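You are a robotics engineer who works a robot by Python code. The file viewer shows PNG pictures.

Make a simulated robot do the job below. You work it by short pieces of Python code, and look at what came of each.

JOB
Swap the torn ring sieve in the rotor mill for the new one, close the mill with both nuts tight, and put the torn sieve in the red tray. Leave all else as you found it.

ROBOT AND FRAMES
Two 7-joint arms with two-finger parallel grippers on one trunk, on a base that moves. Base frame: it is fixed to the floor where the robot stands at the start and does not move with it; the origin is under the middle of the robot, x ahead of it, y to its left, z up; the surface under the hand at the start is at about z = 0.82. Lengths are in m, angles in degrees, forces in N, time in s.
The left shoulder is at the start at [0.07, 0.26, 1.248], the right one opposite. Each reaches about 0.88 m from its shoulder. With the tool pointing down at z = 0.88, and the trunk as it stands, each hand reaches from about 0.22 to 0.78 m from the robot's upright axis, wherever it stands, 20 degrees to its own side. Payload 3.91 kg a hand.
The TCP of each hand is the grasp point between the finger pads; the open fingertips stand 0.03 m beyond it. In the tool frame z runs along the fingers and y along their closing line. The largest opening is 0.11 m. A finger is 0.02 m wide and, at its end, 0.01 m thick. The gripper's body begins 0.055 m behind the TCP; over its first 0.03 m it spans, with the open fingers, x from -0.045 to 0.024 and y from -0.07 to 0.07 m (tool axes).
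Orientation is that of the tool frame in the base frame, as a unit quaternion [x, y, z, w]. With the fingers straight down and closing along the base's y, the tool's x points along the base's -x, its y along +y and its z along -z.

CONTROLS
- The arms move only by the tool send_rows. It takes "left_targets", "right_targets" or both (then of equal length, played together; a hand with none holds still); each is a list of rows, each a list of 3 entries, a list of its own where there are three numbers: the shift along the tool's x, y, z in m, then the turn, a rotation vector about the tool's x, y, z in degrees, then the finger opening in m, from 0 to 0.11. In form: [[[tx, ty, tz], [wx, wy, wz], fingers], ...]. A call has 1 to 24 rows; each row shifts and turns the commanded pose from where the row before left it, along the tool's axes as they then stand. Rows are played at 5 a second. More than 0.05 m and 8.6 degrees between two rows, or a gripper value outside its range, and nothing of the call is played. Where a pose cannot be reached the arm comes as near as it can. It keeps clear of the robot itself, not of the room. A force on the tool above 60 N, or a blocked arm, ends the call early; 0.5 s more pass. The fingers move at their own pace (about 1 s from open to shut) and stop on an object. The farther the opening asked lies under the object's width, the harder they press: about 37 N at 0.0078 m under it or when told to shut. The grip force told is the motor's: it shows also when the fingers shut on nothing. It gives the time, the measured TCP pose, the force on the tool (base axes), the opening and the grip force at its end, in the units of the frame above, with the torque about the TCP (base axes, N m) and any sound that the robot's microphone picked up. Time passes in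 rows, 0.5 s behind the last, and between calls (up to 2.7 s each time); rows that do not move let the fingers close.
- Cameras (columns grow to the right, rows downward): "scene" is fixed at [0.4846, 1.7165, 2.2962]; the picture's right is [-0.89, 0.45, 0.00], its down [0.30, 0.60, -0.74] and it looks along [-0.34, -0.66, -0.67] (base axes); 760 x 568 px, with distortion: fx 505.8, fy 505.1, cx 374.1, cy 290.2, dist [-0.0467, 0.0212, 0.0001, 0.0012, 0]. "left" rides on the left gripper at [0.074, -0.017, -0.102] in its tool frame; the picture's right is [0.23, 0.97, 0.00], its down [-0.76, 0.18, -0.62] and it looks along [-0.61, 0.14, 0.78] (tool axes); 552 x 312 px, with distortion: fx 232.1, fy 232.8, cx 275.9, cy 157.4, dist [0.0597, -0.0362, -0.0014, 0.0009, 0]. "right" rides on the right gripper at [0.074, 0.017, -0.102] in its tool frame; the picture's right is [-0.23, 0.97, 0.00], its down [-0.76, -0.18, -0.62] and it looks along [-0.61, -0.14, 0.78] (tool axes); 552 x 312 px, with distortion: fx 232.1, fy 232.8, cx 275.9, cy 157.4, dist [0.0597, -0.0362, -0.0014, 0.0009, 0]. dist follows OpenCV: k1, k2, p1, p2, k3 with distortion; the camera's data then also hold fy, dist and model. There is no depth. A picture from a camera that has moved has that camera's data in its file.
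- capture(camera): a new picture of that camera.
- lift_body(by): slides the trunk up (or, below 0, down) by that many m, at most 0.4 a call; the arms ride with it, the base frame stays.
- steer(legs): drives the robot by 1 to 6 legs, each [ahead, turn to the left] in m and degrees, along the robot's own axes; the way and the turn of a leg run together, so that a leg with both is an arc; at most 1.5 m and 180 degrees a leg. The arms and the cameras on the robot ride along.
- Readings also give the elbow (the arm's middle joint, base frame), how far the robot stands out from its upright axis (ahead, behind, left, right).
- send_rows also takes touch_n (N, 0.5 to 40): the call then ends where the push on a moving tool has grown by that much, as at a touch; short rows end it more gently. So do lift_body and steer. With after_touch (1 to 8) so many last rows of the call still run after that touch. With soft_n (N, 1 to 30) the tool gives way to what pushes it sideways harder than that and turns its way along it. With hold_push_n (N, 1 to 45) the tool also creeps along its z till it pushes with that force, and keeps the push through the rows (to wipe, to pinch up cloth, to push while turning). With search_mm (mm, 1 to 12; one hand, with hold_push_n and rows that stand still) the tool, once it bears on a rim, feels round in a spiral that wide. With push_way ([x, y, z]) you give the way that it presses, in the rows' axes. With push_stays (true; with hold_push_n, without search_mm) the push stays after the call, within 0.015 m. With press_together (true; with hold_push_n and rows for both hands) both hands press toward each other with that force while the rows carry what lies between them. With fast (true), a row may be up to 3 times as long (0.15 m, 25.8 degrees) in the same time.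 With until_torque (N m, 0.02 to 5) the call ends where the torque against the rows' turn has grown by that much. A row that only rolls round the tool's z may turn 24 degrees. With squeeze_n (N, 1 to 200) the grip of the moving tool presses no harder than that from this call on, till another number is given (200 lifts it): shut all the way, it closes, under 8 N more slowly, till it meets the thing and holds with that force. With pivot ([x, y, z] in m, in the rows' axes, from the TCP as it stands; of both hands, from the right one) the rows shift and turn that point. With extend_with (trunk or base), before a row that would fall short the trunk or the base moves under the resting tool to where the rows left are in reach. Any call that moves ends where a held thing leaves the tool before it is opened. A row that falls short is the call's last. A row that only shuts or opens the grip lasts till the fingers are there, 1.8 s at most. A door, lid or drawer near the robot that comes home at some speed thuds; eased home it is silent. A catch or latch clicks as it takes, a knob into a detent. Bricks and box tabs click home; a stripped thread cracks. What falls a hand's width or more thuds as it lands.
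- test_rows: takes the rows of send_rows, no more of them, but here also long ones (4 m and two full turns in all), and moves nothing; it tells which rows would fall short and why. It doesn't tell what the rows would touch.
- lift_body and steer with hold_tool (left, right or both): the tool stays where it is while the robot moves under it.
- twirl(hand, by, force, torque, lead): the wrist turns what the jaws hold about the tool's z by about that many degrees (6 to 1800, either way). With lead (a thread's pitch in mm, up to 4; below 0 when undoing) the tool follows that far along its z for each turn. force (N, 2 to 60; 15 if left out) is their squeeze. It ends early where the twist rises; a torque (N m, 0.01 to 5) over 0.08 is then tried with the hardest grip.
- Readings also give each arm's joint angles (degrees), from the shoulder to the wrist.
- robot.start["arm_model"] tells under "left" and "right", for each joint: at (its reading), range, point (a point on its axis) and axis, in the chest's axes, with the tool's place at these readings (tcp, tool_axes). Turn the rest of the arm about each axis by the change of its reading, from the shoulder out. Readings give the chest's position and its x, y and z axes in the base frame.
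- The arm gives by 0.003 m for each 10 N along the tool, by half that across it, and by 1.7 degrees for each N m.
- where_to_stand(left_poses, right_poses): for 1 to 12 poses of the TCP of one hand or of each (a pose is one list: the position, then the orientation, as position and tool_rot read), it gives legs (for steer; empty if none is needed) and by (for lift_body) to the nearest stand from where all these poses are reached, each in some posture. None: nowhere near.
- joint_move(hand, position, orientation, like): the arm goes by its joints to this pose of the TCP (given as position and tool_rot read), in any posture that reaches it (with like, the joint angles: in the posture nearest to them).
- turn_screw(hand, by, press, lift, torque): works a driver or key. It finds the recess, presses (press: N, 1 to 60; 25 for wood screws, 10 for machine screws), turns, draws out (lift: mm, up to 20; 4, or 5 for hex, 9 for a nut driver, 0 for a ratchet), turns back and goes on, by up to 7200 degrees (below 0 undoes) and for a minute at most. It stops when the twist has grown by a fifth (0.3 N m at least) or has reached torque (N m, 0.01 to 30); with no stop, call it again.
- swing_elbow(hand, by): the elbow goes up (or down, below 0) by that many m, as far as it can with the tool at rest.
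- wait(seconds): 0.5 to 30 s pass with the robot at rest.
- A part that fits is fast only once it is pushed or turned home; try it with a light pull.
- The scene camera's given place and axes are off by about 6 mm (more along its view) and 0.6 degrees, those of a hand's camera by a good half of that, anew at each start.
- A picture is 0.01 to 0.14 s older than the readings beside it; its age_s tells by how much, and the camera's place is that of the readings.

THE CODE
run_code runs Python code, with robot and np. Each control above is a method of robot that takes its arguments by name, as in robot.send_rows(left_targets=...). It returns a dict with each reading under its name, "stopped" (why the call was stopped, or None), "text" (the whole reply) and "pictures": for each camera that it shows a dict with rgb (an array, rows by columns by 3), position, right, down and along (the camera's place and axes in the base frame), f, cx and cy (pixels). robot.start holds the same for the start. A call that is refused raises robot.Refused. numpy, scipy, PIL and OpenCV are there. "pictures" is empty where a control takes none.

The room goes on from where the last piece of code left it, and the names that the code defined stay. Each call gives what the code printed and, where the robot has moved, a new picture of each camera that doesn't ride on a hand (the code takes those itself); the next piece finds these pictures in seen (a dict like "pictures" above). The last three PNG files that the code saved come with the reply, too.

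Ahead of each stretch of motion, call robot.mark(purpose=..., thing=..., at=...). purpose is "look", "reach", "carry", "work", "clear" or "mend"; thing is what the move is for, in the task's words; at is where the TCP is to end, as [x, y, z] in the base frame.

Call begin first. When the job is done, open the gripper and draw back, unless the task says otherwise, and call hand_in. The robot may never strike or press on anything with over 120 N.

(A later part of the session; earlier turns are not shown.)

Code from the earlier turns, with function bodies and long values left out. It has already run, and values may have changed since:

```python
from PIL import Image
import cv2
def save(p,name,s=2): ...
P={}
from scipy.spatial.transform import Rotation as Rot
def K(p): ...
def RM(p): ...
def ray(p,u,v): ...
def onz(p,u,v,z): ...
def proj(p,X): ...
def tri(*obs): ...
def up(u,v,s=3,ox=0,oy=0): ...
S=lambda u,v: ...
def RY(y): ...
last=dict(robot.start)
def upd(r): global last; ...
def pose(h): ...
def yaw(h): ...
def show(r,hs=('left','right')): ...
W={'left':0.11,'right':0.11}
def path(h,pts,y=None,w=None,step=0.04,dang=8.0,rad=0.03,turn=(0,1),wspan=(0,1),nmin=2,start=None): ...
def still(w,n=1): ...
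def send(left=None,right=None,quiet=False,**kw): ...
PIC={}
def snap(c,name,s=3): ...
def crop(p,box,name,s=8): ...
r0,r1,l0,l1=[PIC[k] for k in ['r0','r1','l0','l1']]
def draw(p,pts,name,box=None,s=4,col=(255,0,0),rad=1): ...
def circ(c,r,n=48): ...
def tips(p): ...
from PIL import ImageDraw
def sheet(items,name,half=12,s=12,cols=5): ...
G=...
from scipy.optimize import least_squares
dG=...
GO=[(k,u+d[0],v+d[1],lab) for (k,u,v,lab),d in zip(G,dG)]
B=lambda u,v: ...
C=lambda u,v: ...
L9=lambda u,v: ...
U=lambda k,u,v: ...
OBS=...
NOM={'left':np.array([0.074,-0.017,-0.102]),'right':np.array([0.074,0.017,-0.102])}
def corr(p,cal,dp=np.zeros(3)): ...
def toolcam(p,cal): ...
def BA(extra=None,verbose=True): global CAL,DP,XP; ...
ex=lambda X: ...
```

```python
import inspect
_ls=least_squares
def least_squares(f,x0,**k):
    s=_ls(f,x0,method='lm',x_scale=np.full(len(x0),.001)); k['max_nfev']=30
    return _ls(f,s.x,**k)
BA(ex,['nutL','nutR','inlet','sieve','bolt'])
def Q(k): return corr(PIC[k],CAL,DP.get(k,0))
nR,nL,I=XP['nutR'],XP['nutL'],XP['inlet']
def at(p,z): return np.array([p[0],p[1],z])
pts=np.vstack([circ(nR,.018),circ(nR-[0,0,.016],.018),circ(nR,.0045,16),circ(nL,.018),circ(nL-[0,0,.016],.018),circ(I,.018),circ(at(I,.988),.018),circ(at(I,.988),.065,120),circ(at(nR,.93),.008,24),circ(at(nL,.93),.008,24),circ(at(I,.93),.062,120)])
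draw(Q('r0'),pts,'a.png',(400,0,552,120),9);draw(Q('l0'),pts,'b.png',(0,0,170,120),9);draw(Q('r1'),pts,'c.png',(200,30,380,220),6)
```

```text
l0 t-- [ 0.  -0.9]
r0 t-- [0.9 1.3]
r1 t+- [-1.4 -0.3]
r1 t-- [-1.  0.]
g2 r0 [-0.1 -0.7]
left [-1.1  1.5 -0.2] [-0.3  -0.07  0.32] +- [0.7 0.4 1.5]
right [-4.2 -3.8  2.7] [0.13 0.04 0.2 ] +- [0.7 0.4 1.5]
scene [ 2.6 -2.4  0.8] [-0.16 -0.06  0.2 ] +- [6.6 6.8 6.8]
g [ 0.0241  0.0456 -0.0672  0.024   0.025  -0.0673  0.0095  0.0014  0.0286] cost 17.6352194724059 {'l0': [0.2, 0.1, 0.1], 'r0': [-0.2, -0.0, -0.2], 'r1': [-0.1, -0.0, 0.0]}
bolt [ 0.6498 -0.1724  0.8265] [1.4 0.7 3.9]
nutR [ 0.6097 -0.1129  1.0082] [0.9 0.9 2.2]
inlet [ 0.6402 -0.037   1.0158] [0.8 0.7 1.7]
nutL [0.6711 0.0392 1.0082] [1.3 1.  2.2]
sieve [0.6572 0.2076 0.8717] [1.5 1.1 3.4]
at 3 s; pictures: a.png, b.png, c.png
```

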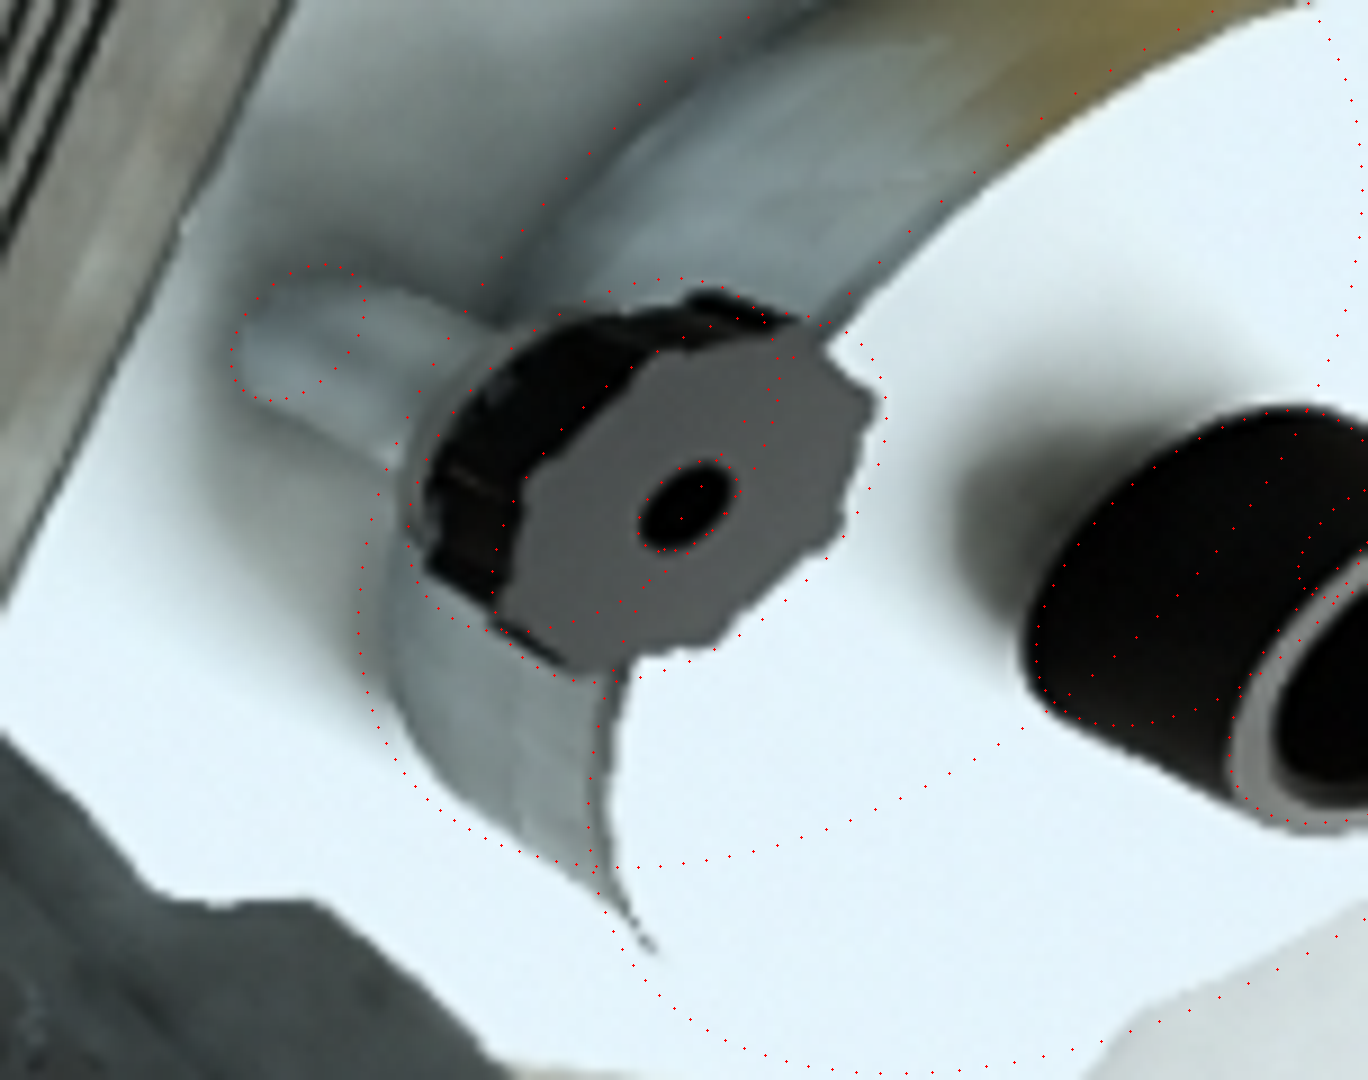

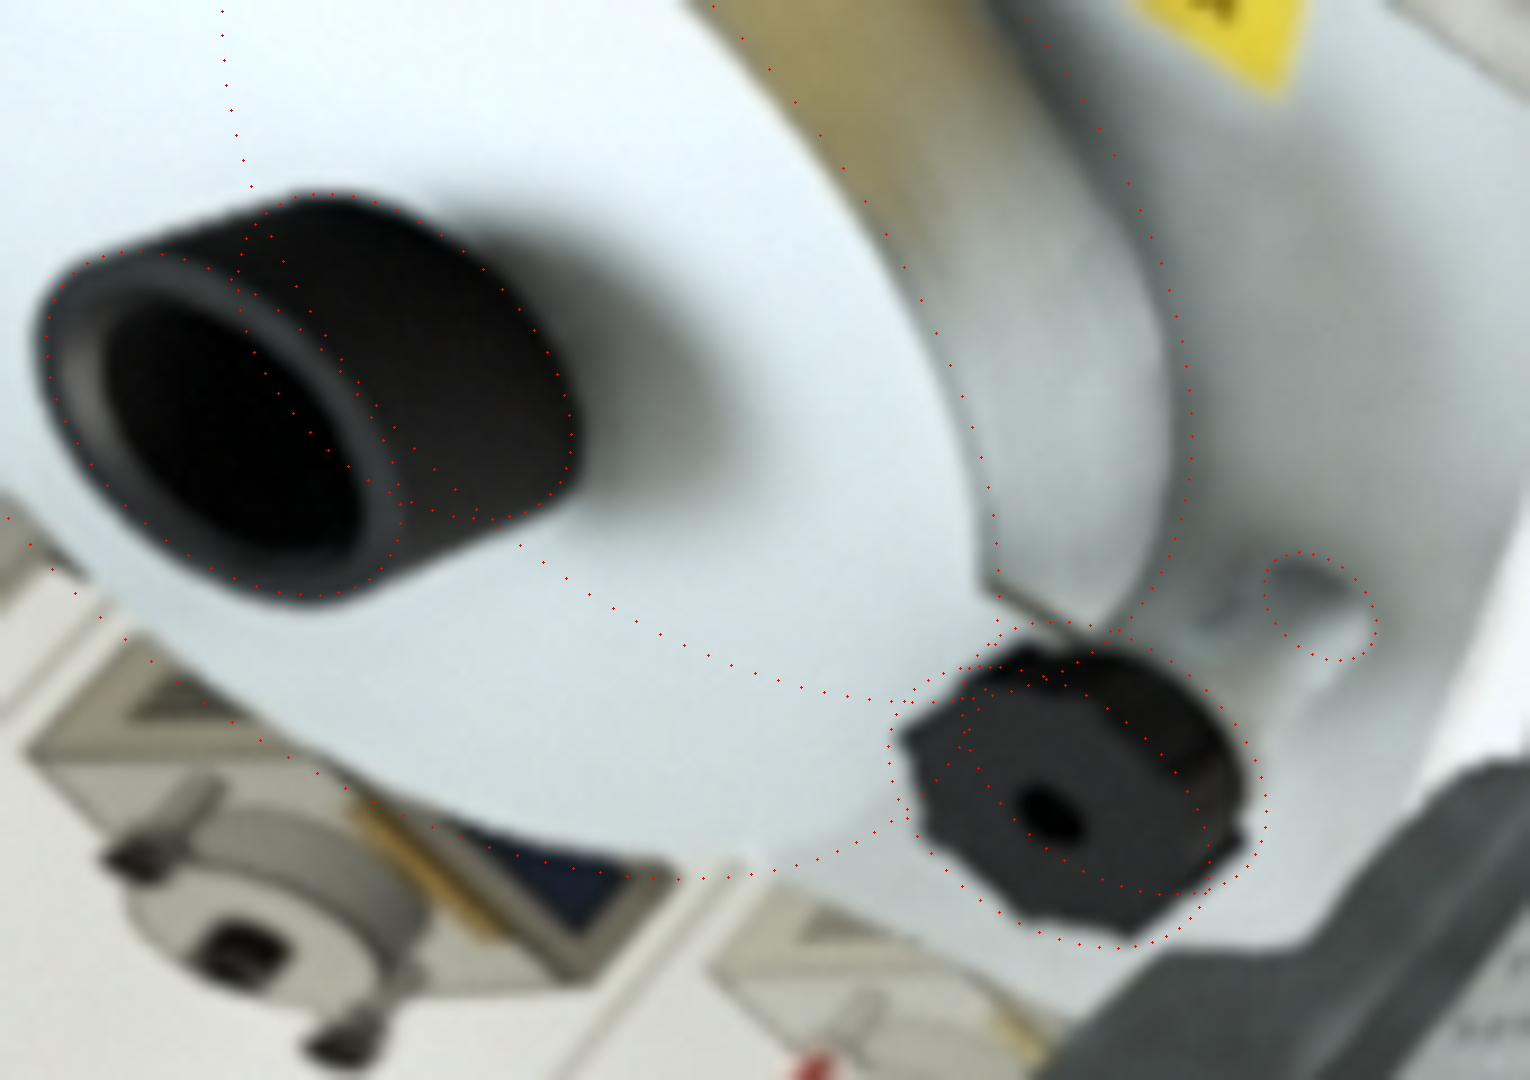

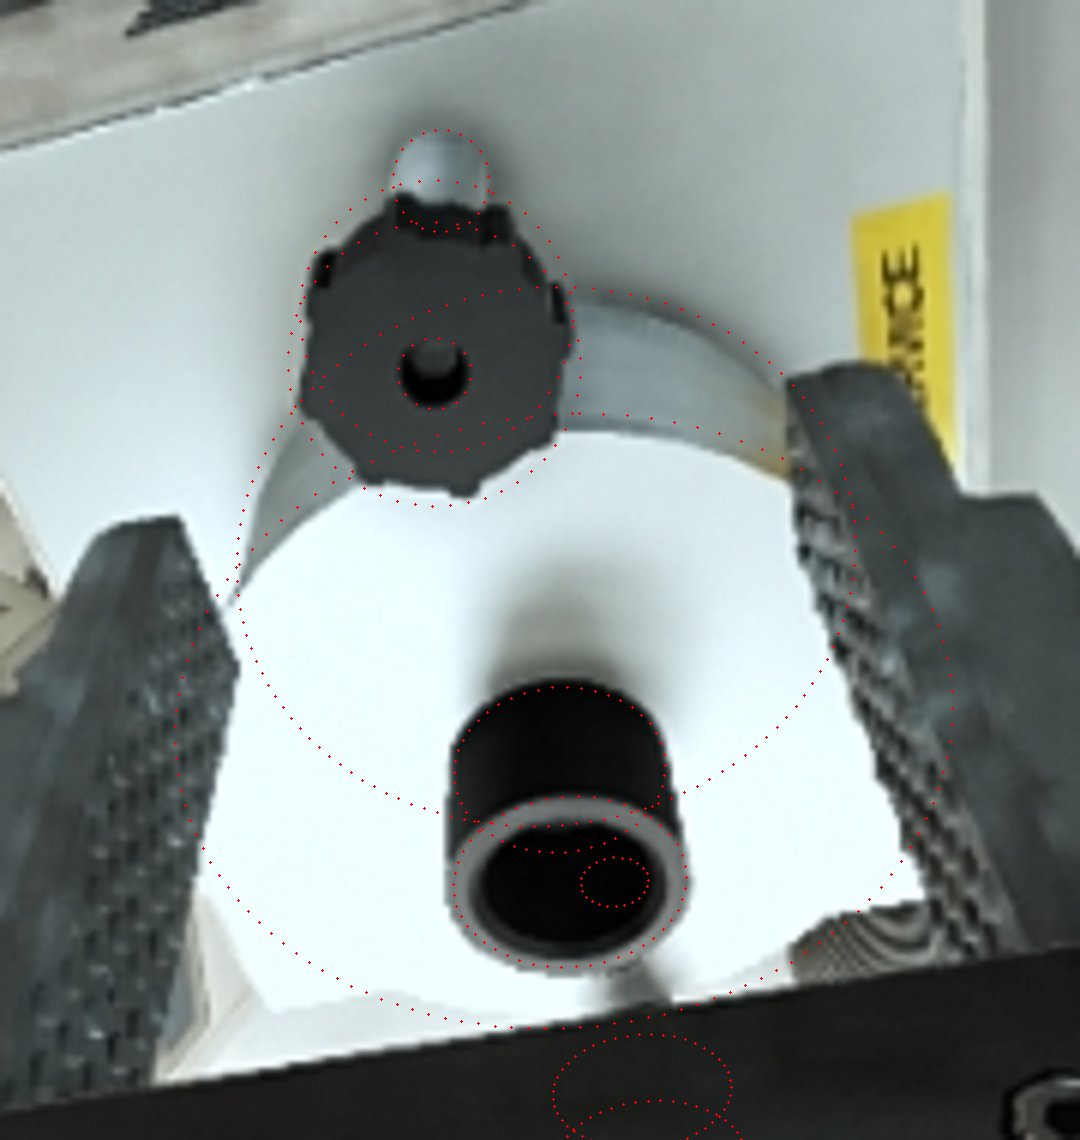

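```python
def best(h,k):
    p=PIC[k];t,R=p['tcp']; return 0.6*(p['position']-R.apply(NOM[h]))+0.4*t,R
robot.mark(purpose='reach',thing='right nut',at=[0.6097,-0.1129,1.0238])
rows=path('right',[(0.6097,-0.1129,1.05),(0.6097,-0.1129,1.0238)],67,0.046,step=.018,start=best('right','r1'))
r=send(right=rows+still(0.0,1),squeeze_n=20)
snap('right','r2');print(best('right','r2')[0])
```

```text
t 5.3 stopped: None
right [0.6103, -0.1129, 1.0251] ypr [67.  0.  0.] F [1.5, -1.3, 0.6] T [-0.07, -0.03, 0.02] w 0.0311 g 18.0 q [111.8, 4.1, -128.8, 75.4, -58.9, 30.1, 95.0]
  | right joints allow a turn about the tool's z of: [90.0, -280.0]
[ 0.61087838 -0.1135756   1.02462   ]
at 5 s; pictures: scene, r2.png
```

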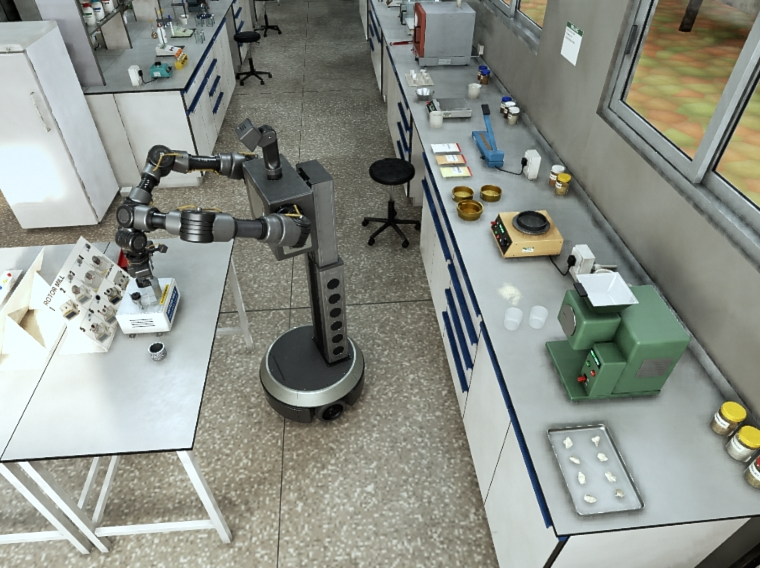

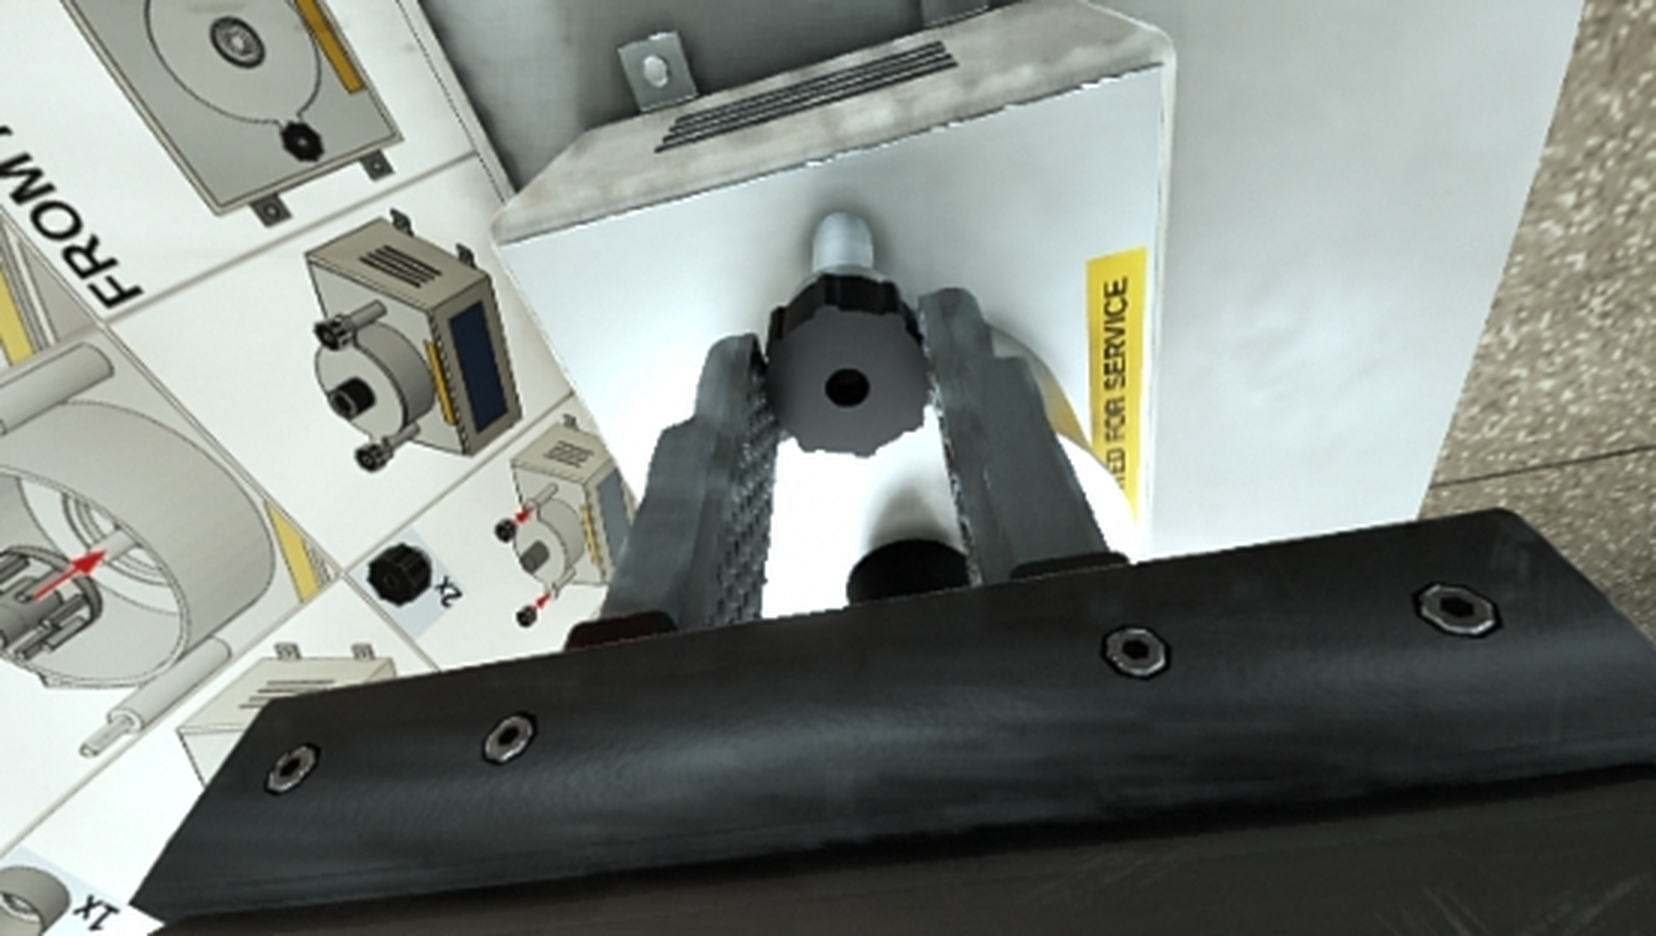

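```python
robot.mark(purpose='work',thing='right nut',at=[0.61,-0.113,1.03])
r=upd(robot.twirl(hand='right',by=-360,force=25,torque=1.5,lead=-1.5)); show(r,['right']); W['right']=r['right_width']
snap('right','r3');print(best('right','r3')[0])
```

```text
t 17.6 stopped: None
right [0.6095, -0.1116, 1.0278] ypr [-112.75    0.13    0.22] F [-0.6, -0.3, 1.3] T [-0.01, 0.02, 0.03] w 0.0479 g 0.0 q [111.7, 4.4, -127.5, 75.4, -60.1, 29.4, -85.4]
  | fingers rolled: -360.0
  | strokes: 3
[ 0.61043737 -0.11268902  1.02730238]
at 18 s; pictures: scene, r3.png
```

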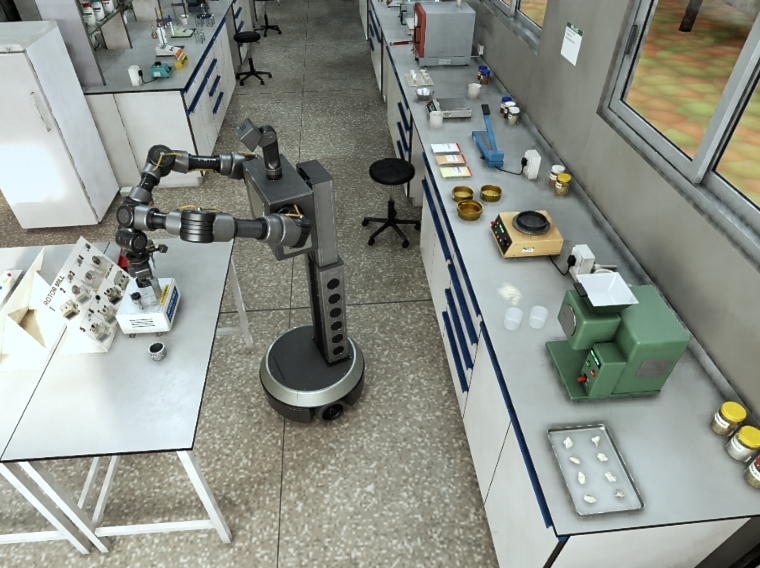

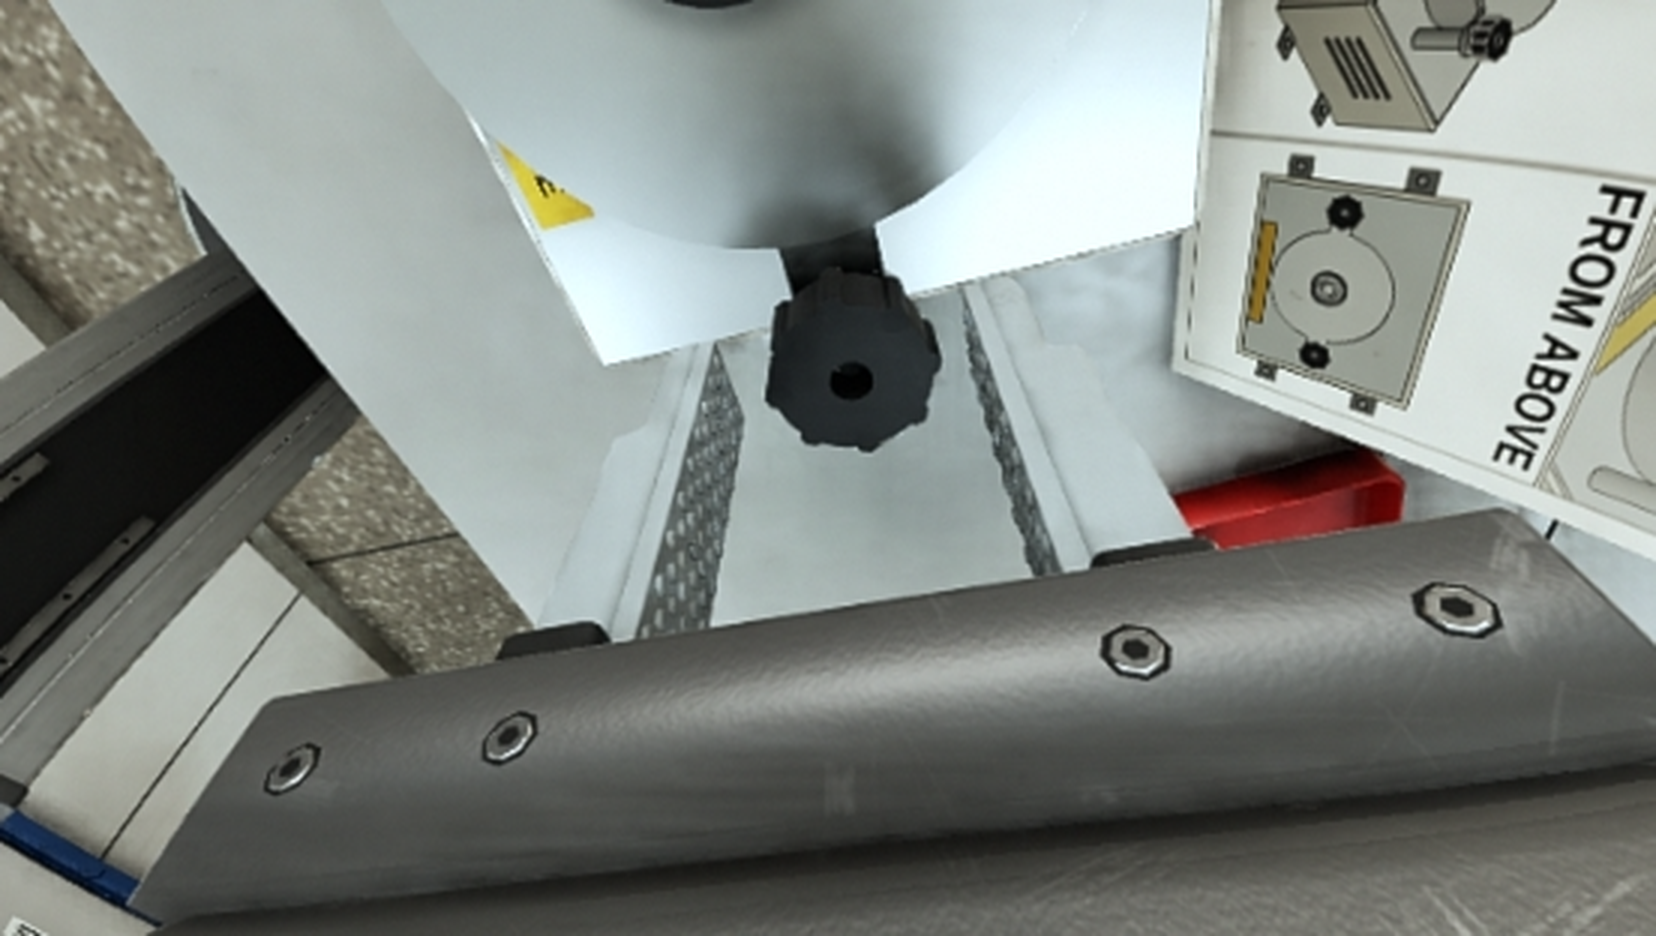

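```python
OBS['cn']+=[U('r2',301,141),U('r3',1345,213)]
OBS['ci']+=[U('r2',237,41),U('r3',1328,288)]
OBS['f1']+=[U('r2',377,166),U('r3',1301,166)]
OBS['f2']+=[U('r2',272,211),U('r3',1423,181)]
OBS['7r']+=[U('r2',332,333),U('r3',1490,39)]
OBS['7l']+=[U('r2',372,457)];OBS['2x']+=[U('r2',399,572)];OBS['6r']+=[U('r2',505,530)]
OBS['bolt']+=[U('r2',655,69)];OBS['nutR']+=[U('r2',847,388)]
OBS['cn2']=[B(179,866),U('r3',1314,355)]
OBS['lab1']=[U('r1',1075,186),U('r2',1146,247),U('r3',543,231)]
OBS['lab2']=[U('r1',1026,198),U('r2',1086,261),U('r3',594,217)]
OBS['nutR2']=[U('r3',851,380),U('r3',851,380)]
ex2=lambda X:ex(X)
o=OBS.pop('nutR2')
BA(ex,['nutL','nutR','inlet','sieve','bolt','lab1','lab2'])
for z in [1.008,1.009,1.010,1.011,1.012]: print(onz(Q('r3'),*up(851,380),z))
sheet([('r2',*up(847,388),''),('r3',*up(851,380),'')],'a.png',half=40,s=8,cols=2)
```

```text
l0 t-- [-0. -1.]
r0 t-- [1.  1.3]
r1 t+- [-1.2 -0.3]
g2 r0 [-0.1 -0.8]
left [-1.3  1.3  0.1] [-0.38 -0.14  0.23] +- [0.6 0.4 1.5]
right [-4.4 -3.6  3. ] [ 0.22 -0.02  0.3 ] +- [0.6 0.3 1.5]
scene [ 1.9 -2.   1.1] [-0.15 -0.01  0.3 ] +- [6.5 6.7 6.8]
g [ 0.0238  0.0457 -0.0669  0.0235  0.0252 -0.0668  0.0095  0.0012  0.0282] cost 23.75501456500912 {'l0': [0.3, 0.1, 0.1], 'r0': [-0.2, 0.0, -0.1], 'r1': [0.5, -0.5, -0.3], 'r2': [-0.2, 0.3, 0.1], 'r3': [-0.4, 0.1, 0.1]}
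bolt [ 0.6509 -0.173   0.8255] [1.  0.5 3.4]
nutR [ 0.6106 -0.113   1.0075] [0.6 0.7 2. ]
inlet [ 0.6413 -0.0369  1.015 ] [0.5 0.5 1.6]
nutL [0.6722 0.0394 1.0074] [0.9 1.  2. ]
sieve [0.6582 0.2081 0.8711] [1.3 0.9 3.4]
lab1 [ 0.5442 -0.0629  0.9333] [0.5 0.5 1.8]
lab2 [ 0.5586 -0.0686  0.9329] [0.4 0.5 1.8]
[ 0.61033879 -0.11365867  1.008     ]
[ 0.61066405 -0.11315305  1.009     ]
[ 0.61098931 -0.11264743  1.01      ]
[ 0.61131457 -0.11214181  1.011     ]
[ 0.61163984 -0.11163619  1.012     ]
at 18 s; pictures: a.png
```

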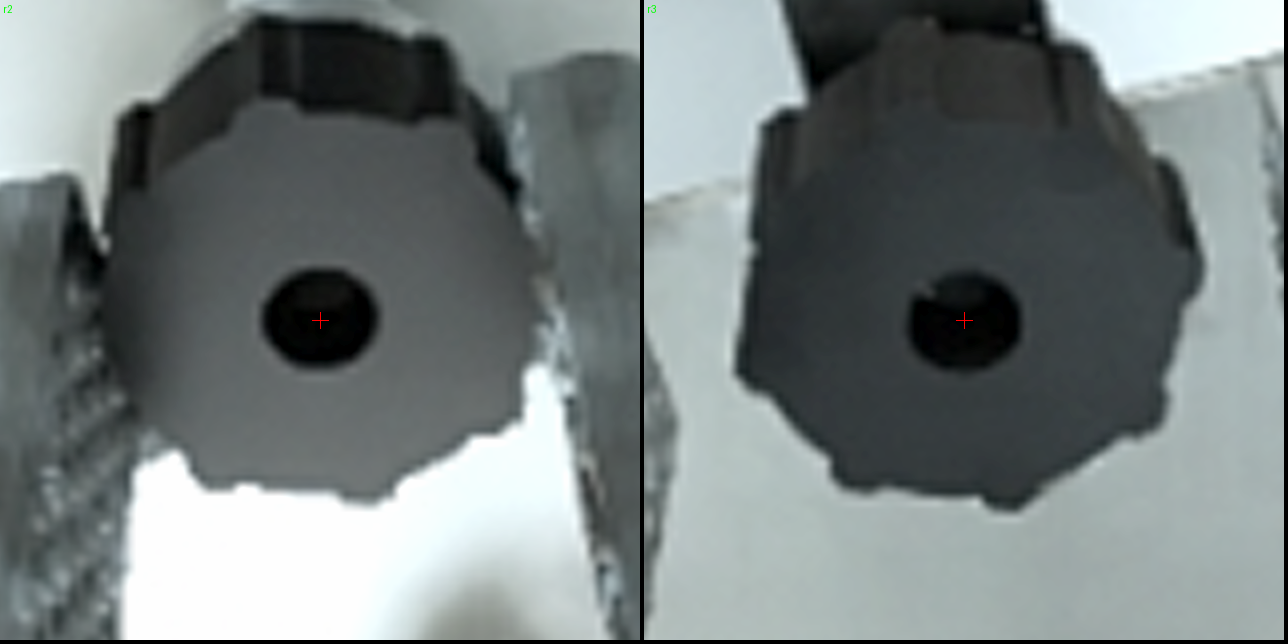

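```python
r=upd(robot.twirl(hand='right',by=-1800,force=20,lead=-1.25)); show(r,['right']); W['right']=r['right_width']
snap('right','r4');print(best('right','r4')[0])
```

```text
t 48.8 stopped: it has come off its thread and is still held
right [0.611, -0.1132, 1.0357] ypr [-3.241e+01  3.600e-01  1.000e-02] F [-0.2, -0.7, -0.7] T [0.01, 0.06, 0.01] w 0.031 g 17.7 q [113.4, 3.7, -130.3, 75.5, -57.3, 32.3, -164.8]
  | fingers rolled: -800.0
  | strokes: 5
  | stopped: it has come off its thread and is still held
[ 0.61131759 -0.11226807  1.03565804]
at 49 s; pictures: scene, r4.png
```

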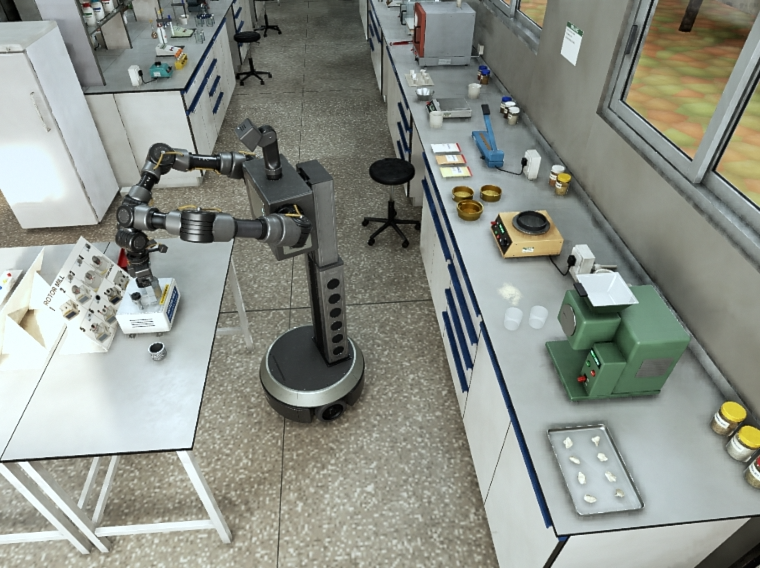

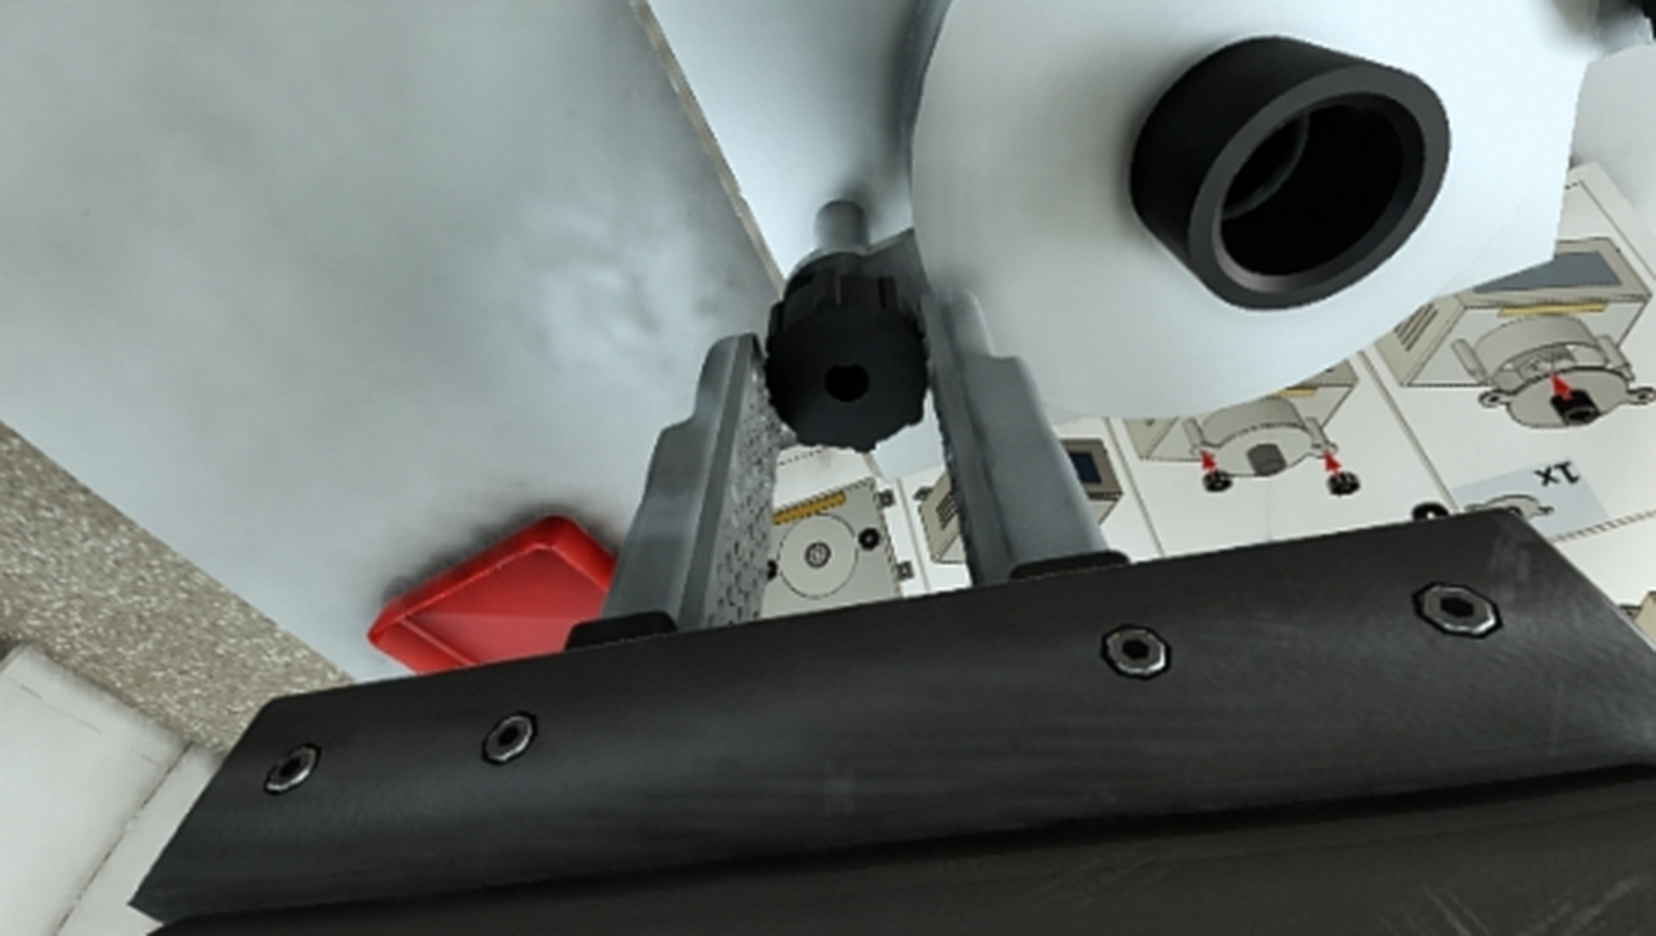

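```python
W['right']=0.0
nR,nL,I=XP['nutR'].copy(),XP['nutL'].copy(),XP['inlet'].copy()
rr=path('right',[(0.611,-0.113,1.075),(0.58,-0.26,1.03),(0.58,-0.26,0.869)],-60,0.0,step=.04,rad=.04,turn=(.1,.8),start=best('right','r4'))
ll=still(.11,2)+path('left',[(nL[0],nL[1],1.065)],-112,0.05,dang=8.5)
print(len(rr),len(ll),robot.test_rows(right_targets=rr)['text'],robot.test_rows(left_targets=ll)['text'])
robot.mark(purpose='carry',thing='right nut',at=[0.58,-0.26,0.858])
r=send(left=ll,right=rr,squeeze_n=20)
r=send(right=path('right',[pose('right')[0]-[0,0,.018]],step=.003),touch_n=3)
snap('right','r5');snap('left','l2');print(best('right','r5')[0])
```

```text
10 17 every row is in reach every row is in reach
t 52.6 stopped: None
left [0.6729, 0.0403, 1.0658] ypr [-1.1202e+02 -1.6000e-01  3.0000e-02] F [-0.5, 0.2, -0.2] T [0.02, 0.02, -0.02] w 0.0499 g 0.1 q [107.1, -18.0, -146.7, 34.7, -60.5, 59.0, 38.5]
right [0.5771, -0.2584, 0.8693] ypr [-60.   0.   0.] F [-1.2, 0.1, 0.2] T [-0.02, 0.0, 0.01] w 0.0311 g 17.3 q [96.2, 23.2, -130.2, 82.8, -53.1, 10.0, -149.2]
  | left joints allow a turn about the tool's z of: [210.0, -140.0]
  | right joints allow a turn about the tool's z of: [330.0, -30.0]
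t 53.7 stopped: stopped in row 3 (right hand): the force on the tool changed by as much as was asked; the commanded pose now lies on the row's line, as far along as the tool got
right [0.5778, -0.2607, 0.8674] ypr [-60.   0.   0.] F [0.5, -0.5, 0.8] T [0.02, 0.02, -0.01] w 0.0311 g 17.3 q [96.0, 23.2, -130.3, 82.6, -53.0, 10.1, -149.3]
  | right joints allow a turn about the tool's z of: [330.0, -30.0]
  | stopped in row 3 (right hand): the force on the tool changed by as much as was asked; the commanded pose now lies on the row's line, as far along as the tool got
[ 0.57874543 -0.26021187  0.86806   ]
at 54 s; pictures: scene, r5.png, l2.png
```

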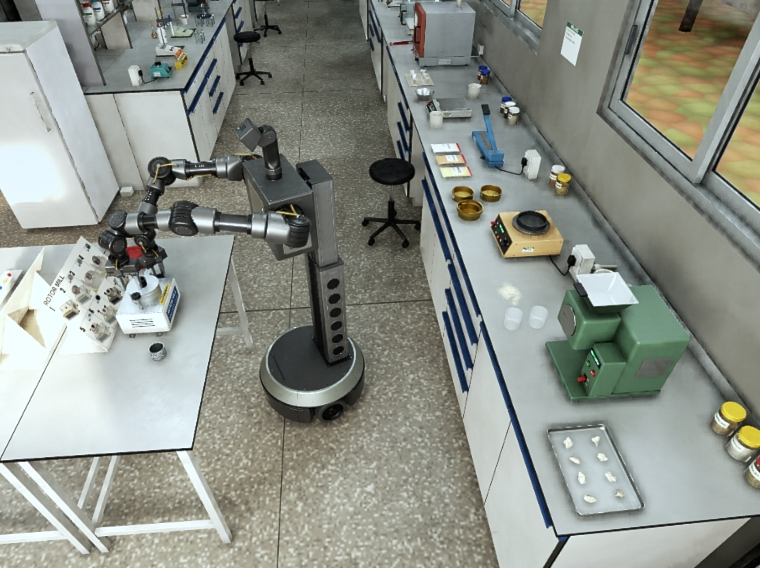

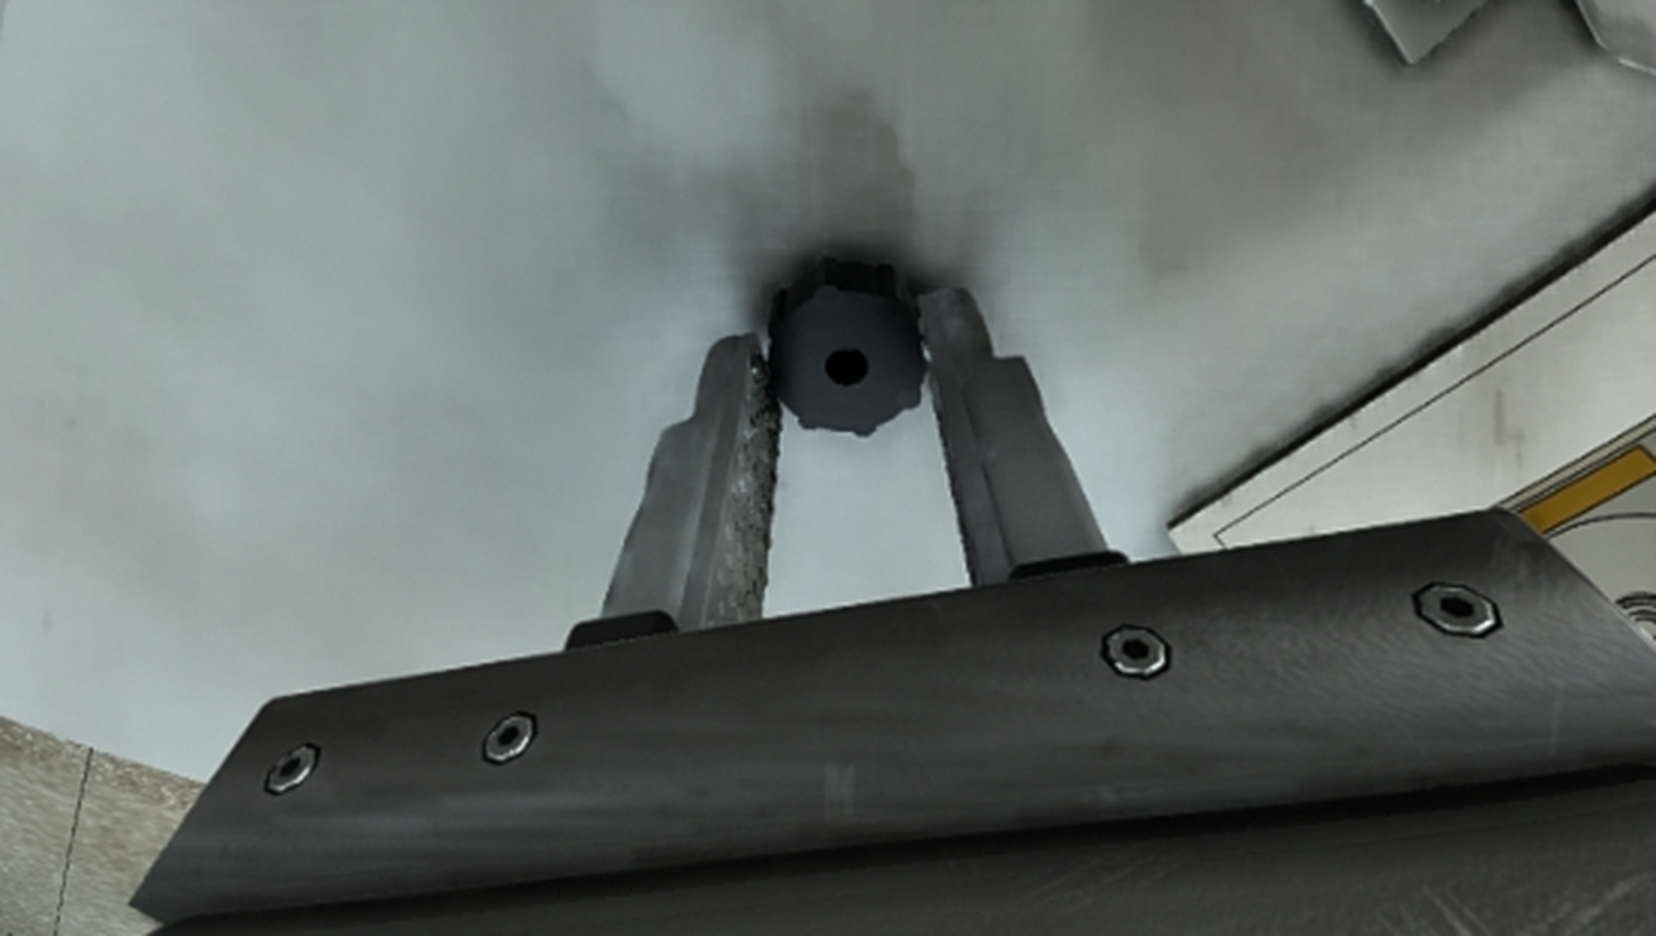

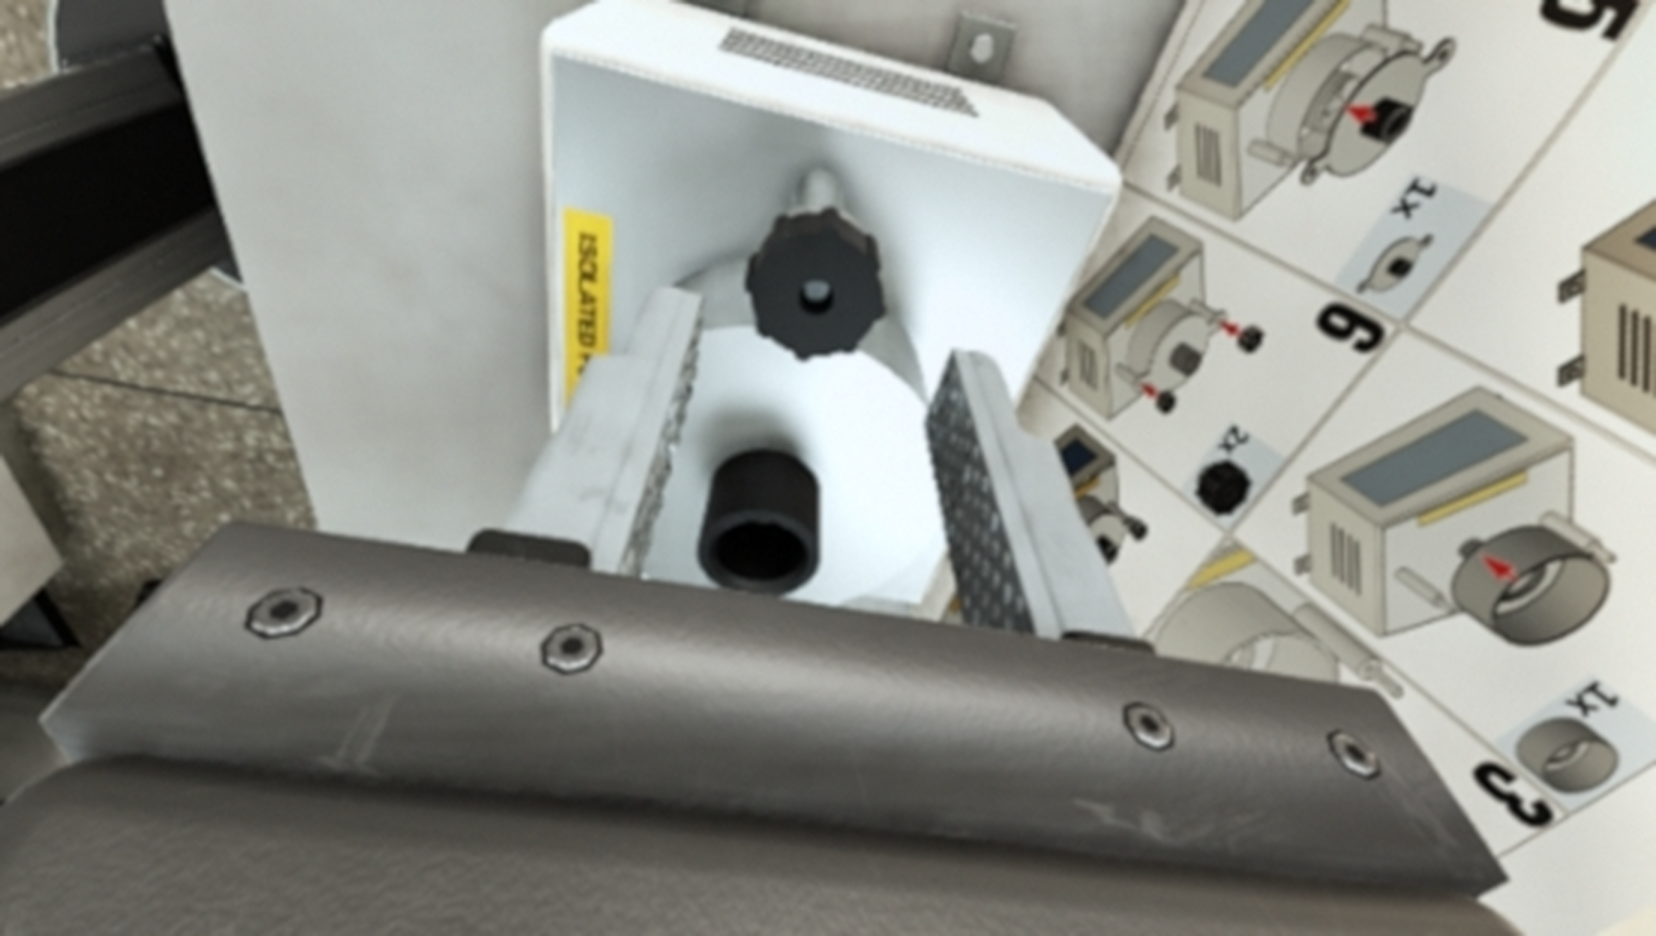

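```python
print(last['chest position'],last['left_elbow'],last['right_elbow'])
OBS['cardc']=[B(72,645),U('r3',1173,371),U('r5',1168,525)]
OBS['nutL']+=[U('l2',816,295)];OBS['inlet']+=[U('l2',759,552)];OBS['2x']+=[U('l2',1223,487)];OBS['6r']+=[U('l2',1165,401),U('r4',1216,482)]
OBS['6l']=[U('l2',1250,338),U('r4',1343,483),U('r2',526,615)]
OBS['7l']+=[U('l2',1136,526)];OBS['cn']+=[U('r4',869,538)];OBS['ci']+=[U('r4',818,553)]
GO+=[('l2',*up(702,295),'t+-'),('l2',*up(953,349),'t++'),('l2',*up(926,420),'t-+')]
BA(ex,['nutL','nutR','inlet','sieve','bolt','cardc'])
def intool(k,u,v,z):
    return onz(toolcam(PIC[k],CAL),u,v,z)
for k,uv in [('r2',(847,388)),('r4',(847,383)),('r5',(847,367))]:
    print(k,[intool(k,*up(*uv),z).round(4).tolist() for z in (.016,.018,.020,.022,.024)])
sheet([('r2',*up(847,388),''),('r4',*up(847,383),''),('r5',*up(847,367),''),('l2',*up(816,295),'')],'a.png',half=45,s=7,cols=2)
```

```text
[-0.0002, -0.0009, 1.2488] [0.4154, 0.1243, 1.3278] [0.426, -0.3864, 1.2656]
l0 t-- [-0.1 -1.1]
r0 t-- [0.9 1.2]
r1 t+- [-1.2 -0.3]
g2 r0 [-0.1 -0.8]
left [-1.5  1.2  0.2] [-0.4  -0.1   0.18] +- [0.5 0.3 1.5]
right [-4.6 -3.5  3.1] [ 0.24 -0.01  0.31] +- [0.5 0.3 1.5]
scene [ 1.5 -1.8  1.3] [-0.15  0.01  0.34] +- [6.5 6.7 6.8]
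g [ 0.0236  0.0458 -0.0668  0.0233  0.0252 -0.0667  0.0094  0.0012  0.0281] cost 32.691564861087734 {'l0': [0.1, 0.0, 0.2], 'l2': [0.7, -0.0, -0.2], 'r0': [-0.4, 0.4, -0.0], 'r1': [0.4, -0.3, -0.3], 'r2': [-0.2, 0.6, 0.1], 'r3': [-0.2, 0.6, 0.1], 'r4': [-0.1, -0.4, -0.3], 'r5': [-0.2, -0.9, 0.4]}
bolt [ 0.651  -0.1726  0.8254] [0.9 0.5 3.3]
nutR [ 0.6105 -0.1127  1.0077] [0.5 0.6 1.8]
inlet [ 0.6411 -0.0367  1.0153] [0.4 0.4 1.6]
nutL [0.6719 0.0397 1.0077] [0.5 0.6 1.8]
sieve [0.6579 0.2082 0.871 ] [1.3 0.8 3.3]
cardc [ 0.6804 -0.2935  0.8261] [0.7 0.8 1.9]
r2 [[0.0003, 0.0004, 0.016], [-0.0009, 0.0002, 0.018], [-0.0021, -0.0, 0.02], [-0.0033, -0.0003, 0.022], [-0.0045, -0.0005, 0.024]]
r4 [[0.0011, 0.0003, 0.016], [-0.0001, 0.0, 0.018], [-0.0013, -0.0002, 0.02], [-0.0025, -0.0004, 0.022], [-0.0037, -0.0007, 0.024]]
r5 [[0.0043, 0.0009, 0.016], [0.0032, 0.0007, 0.018], [0.0021, 0.0005, 0.02], [0.0009, 0.0003, 0.022], [-0.0002, 0.0, 0.024]]
at 54 s; pictures: a.png
```

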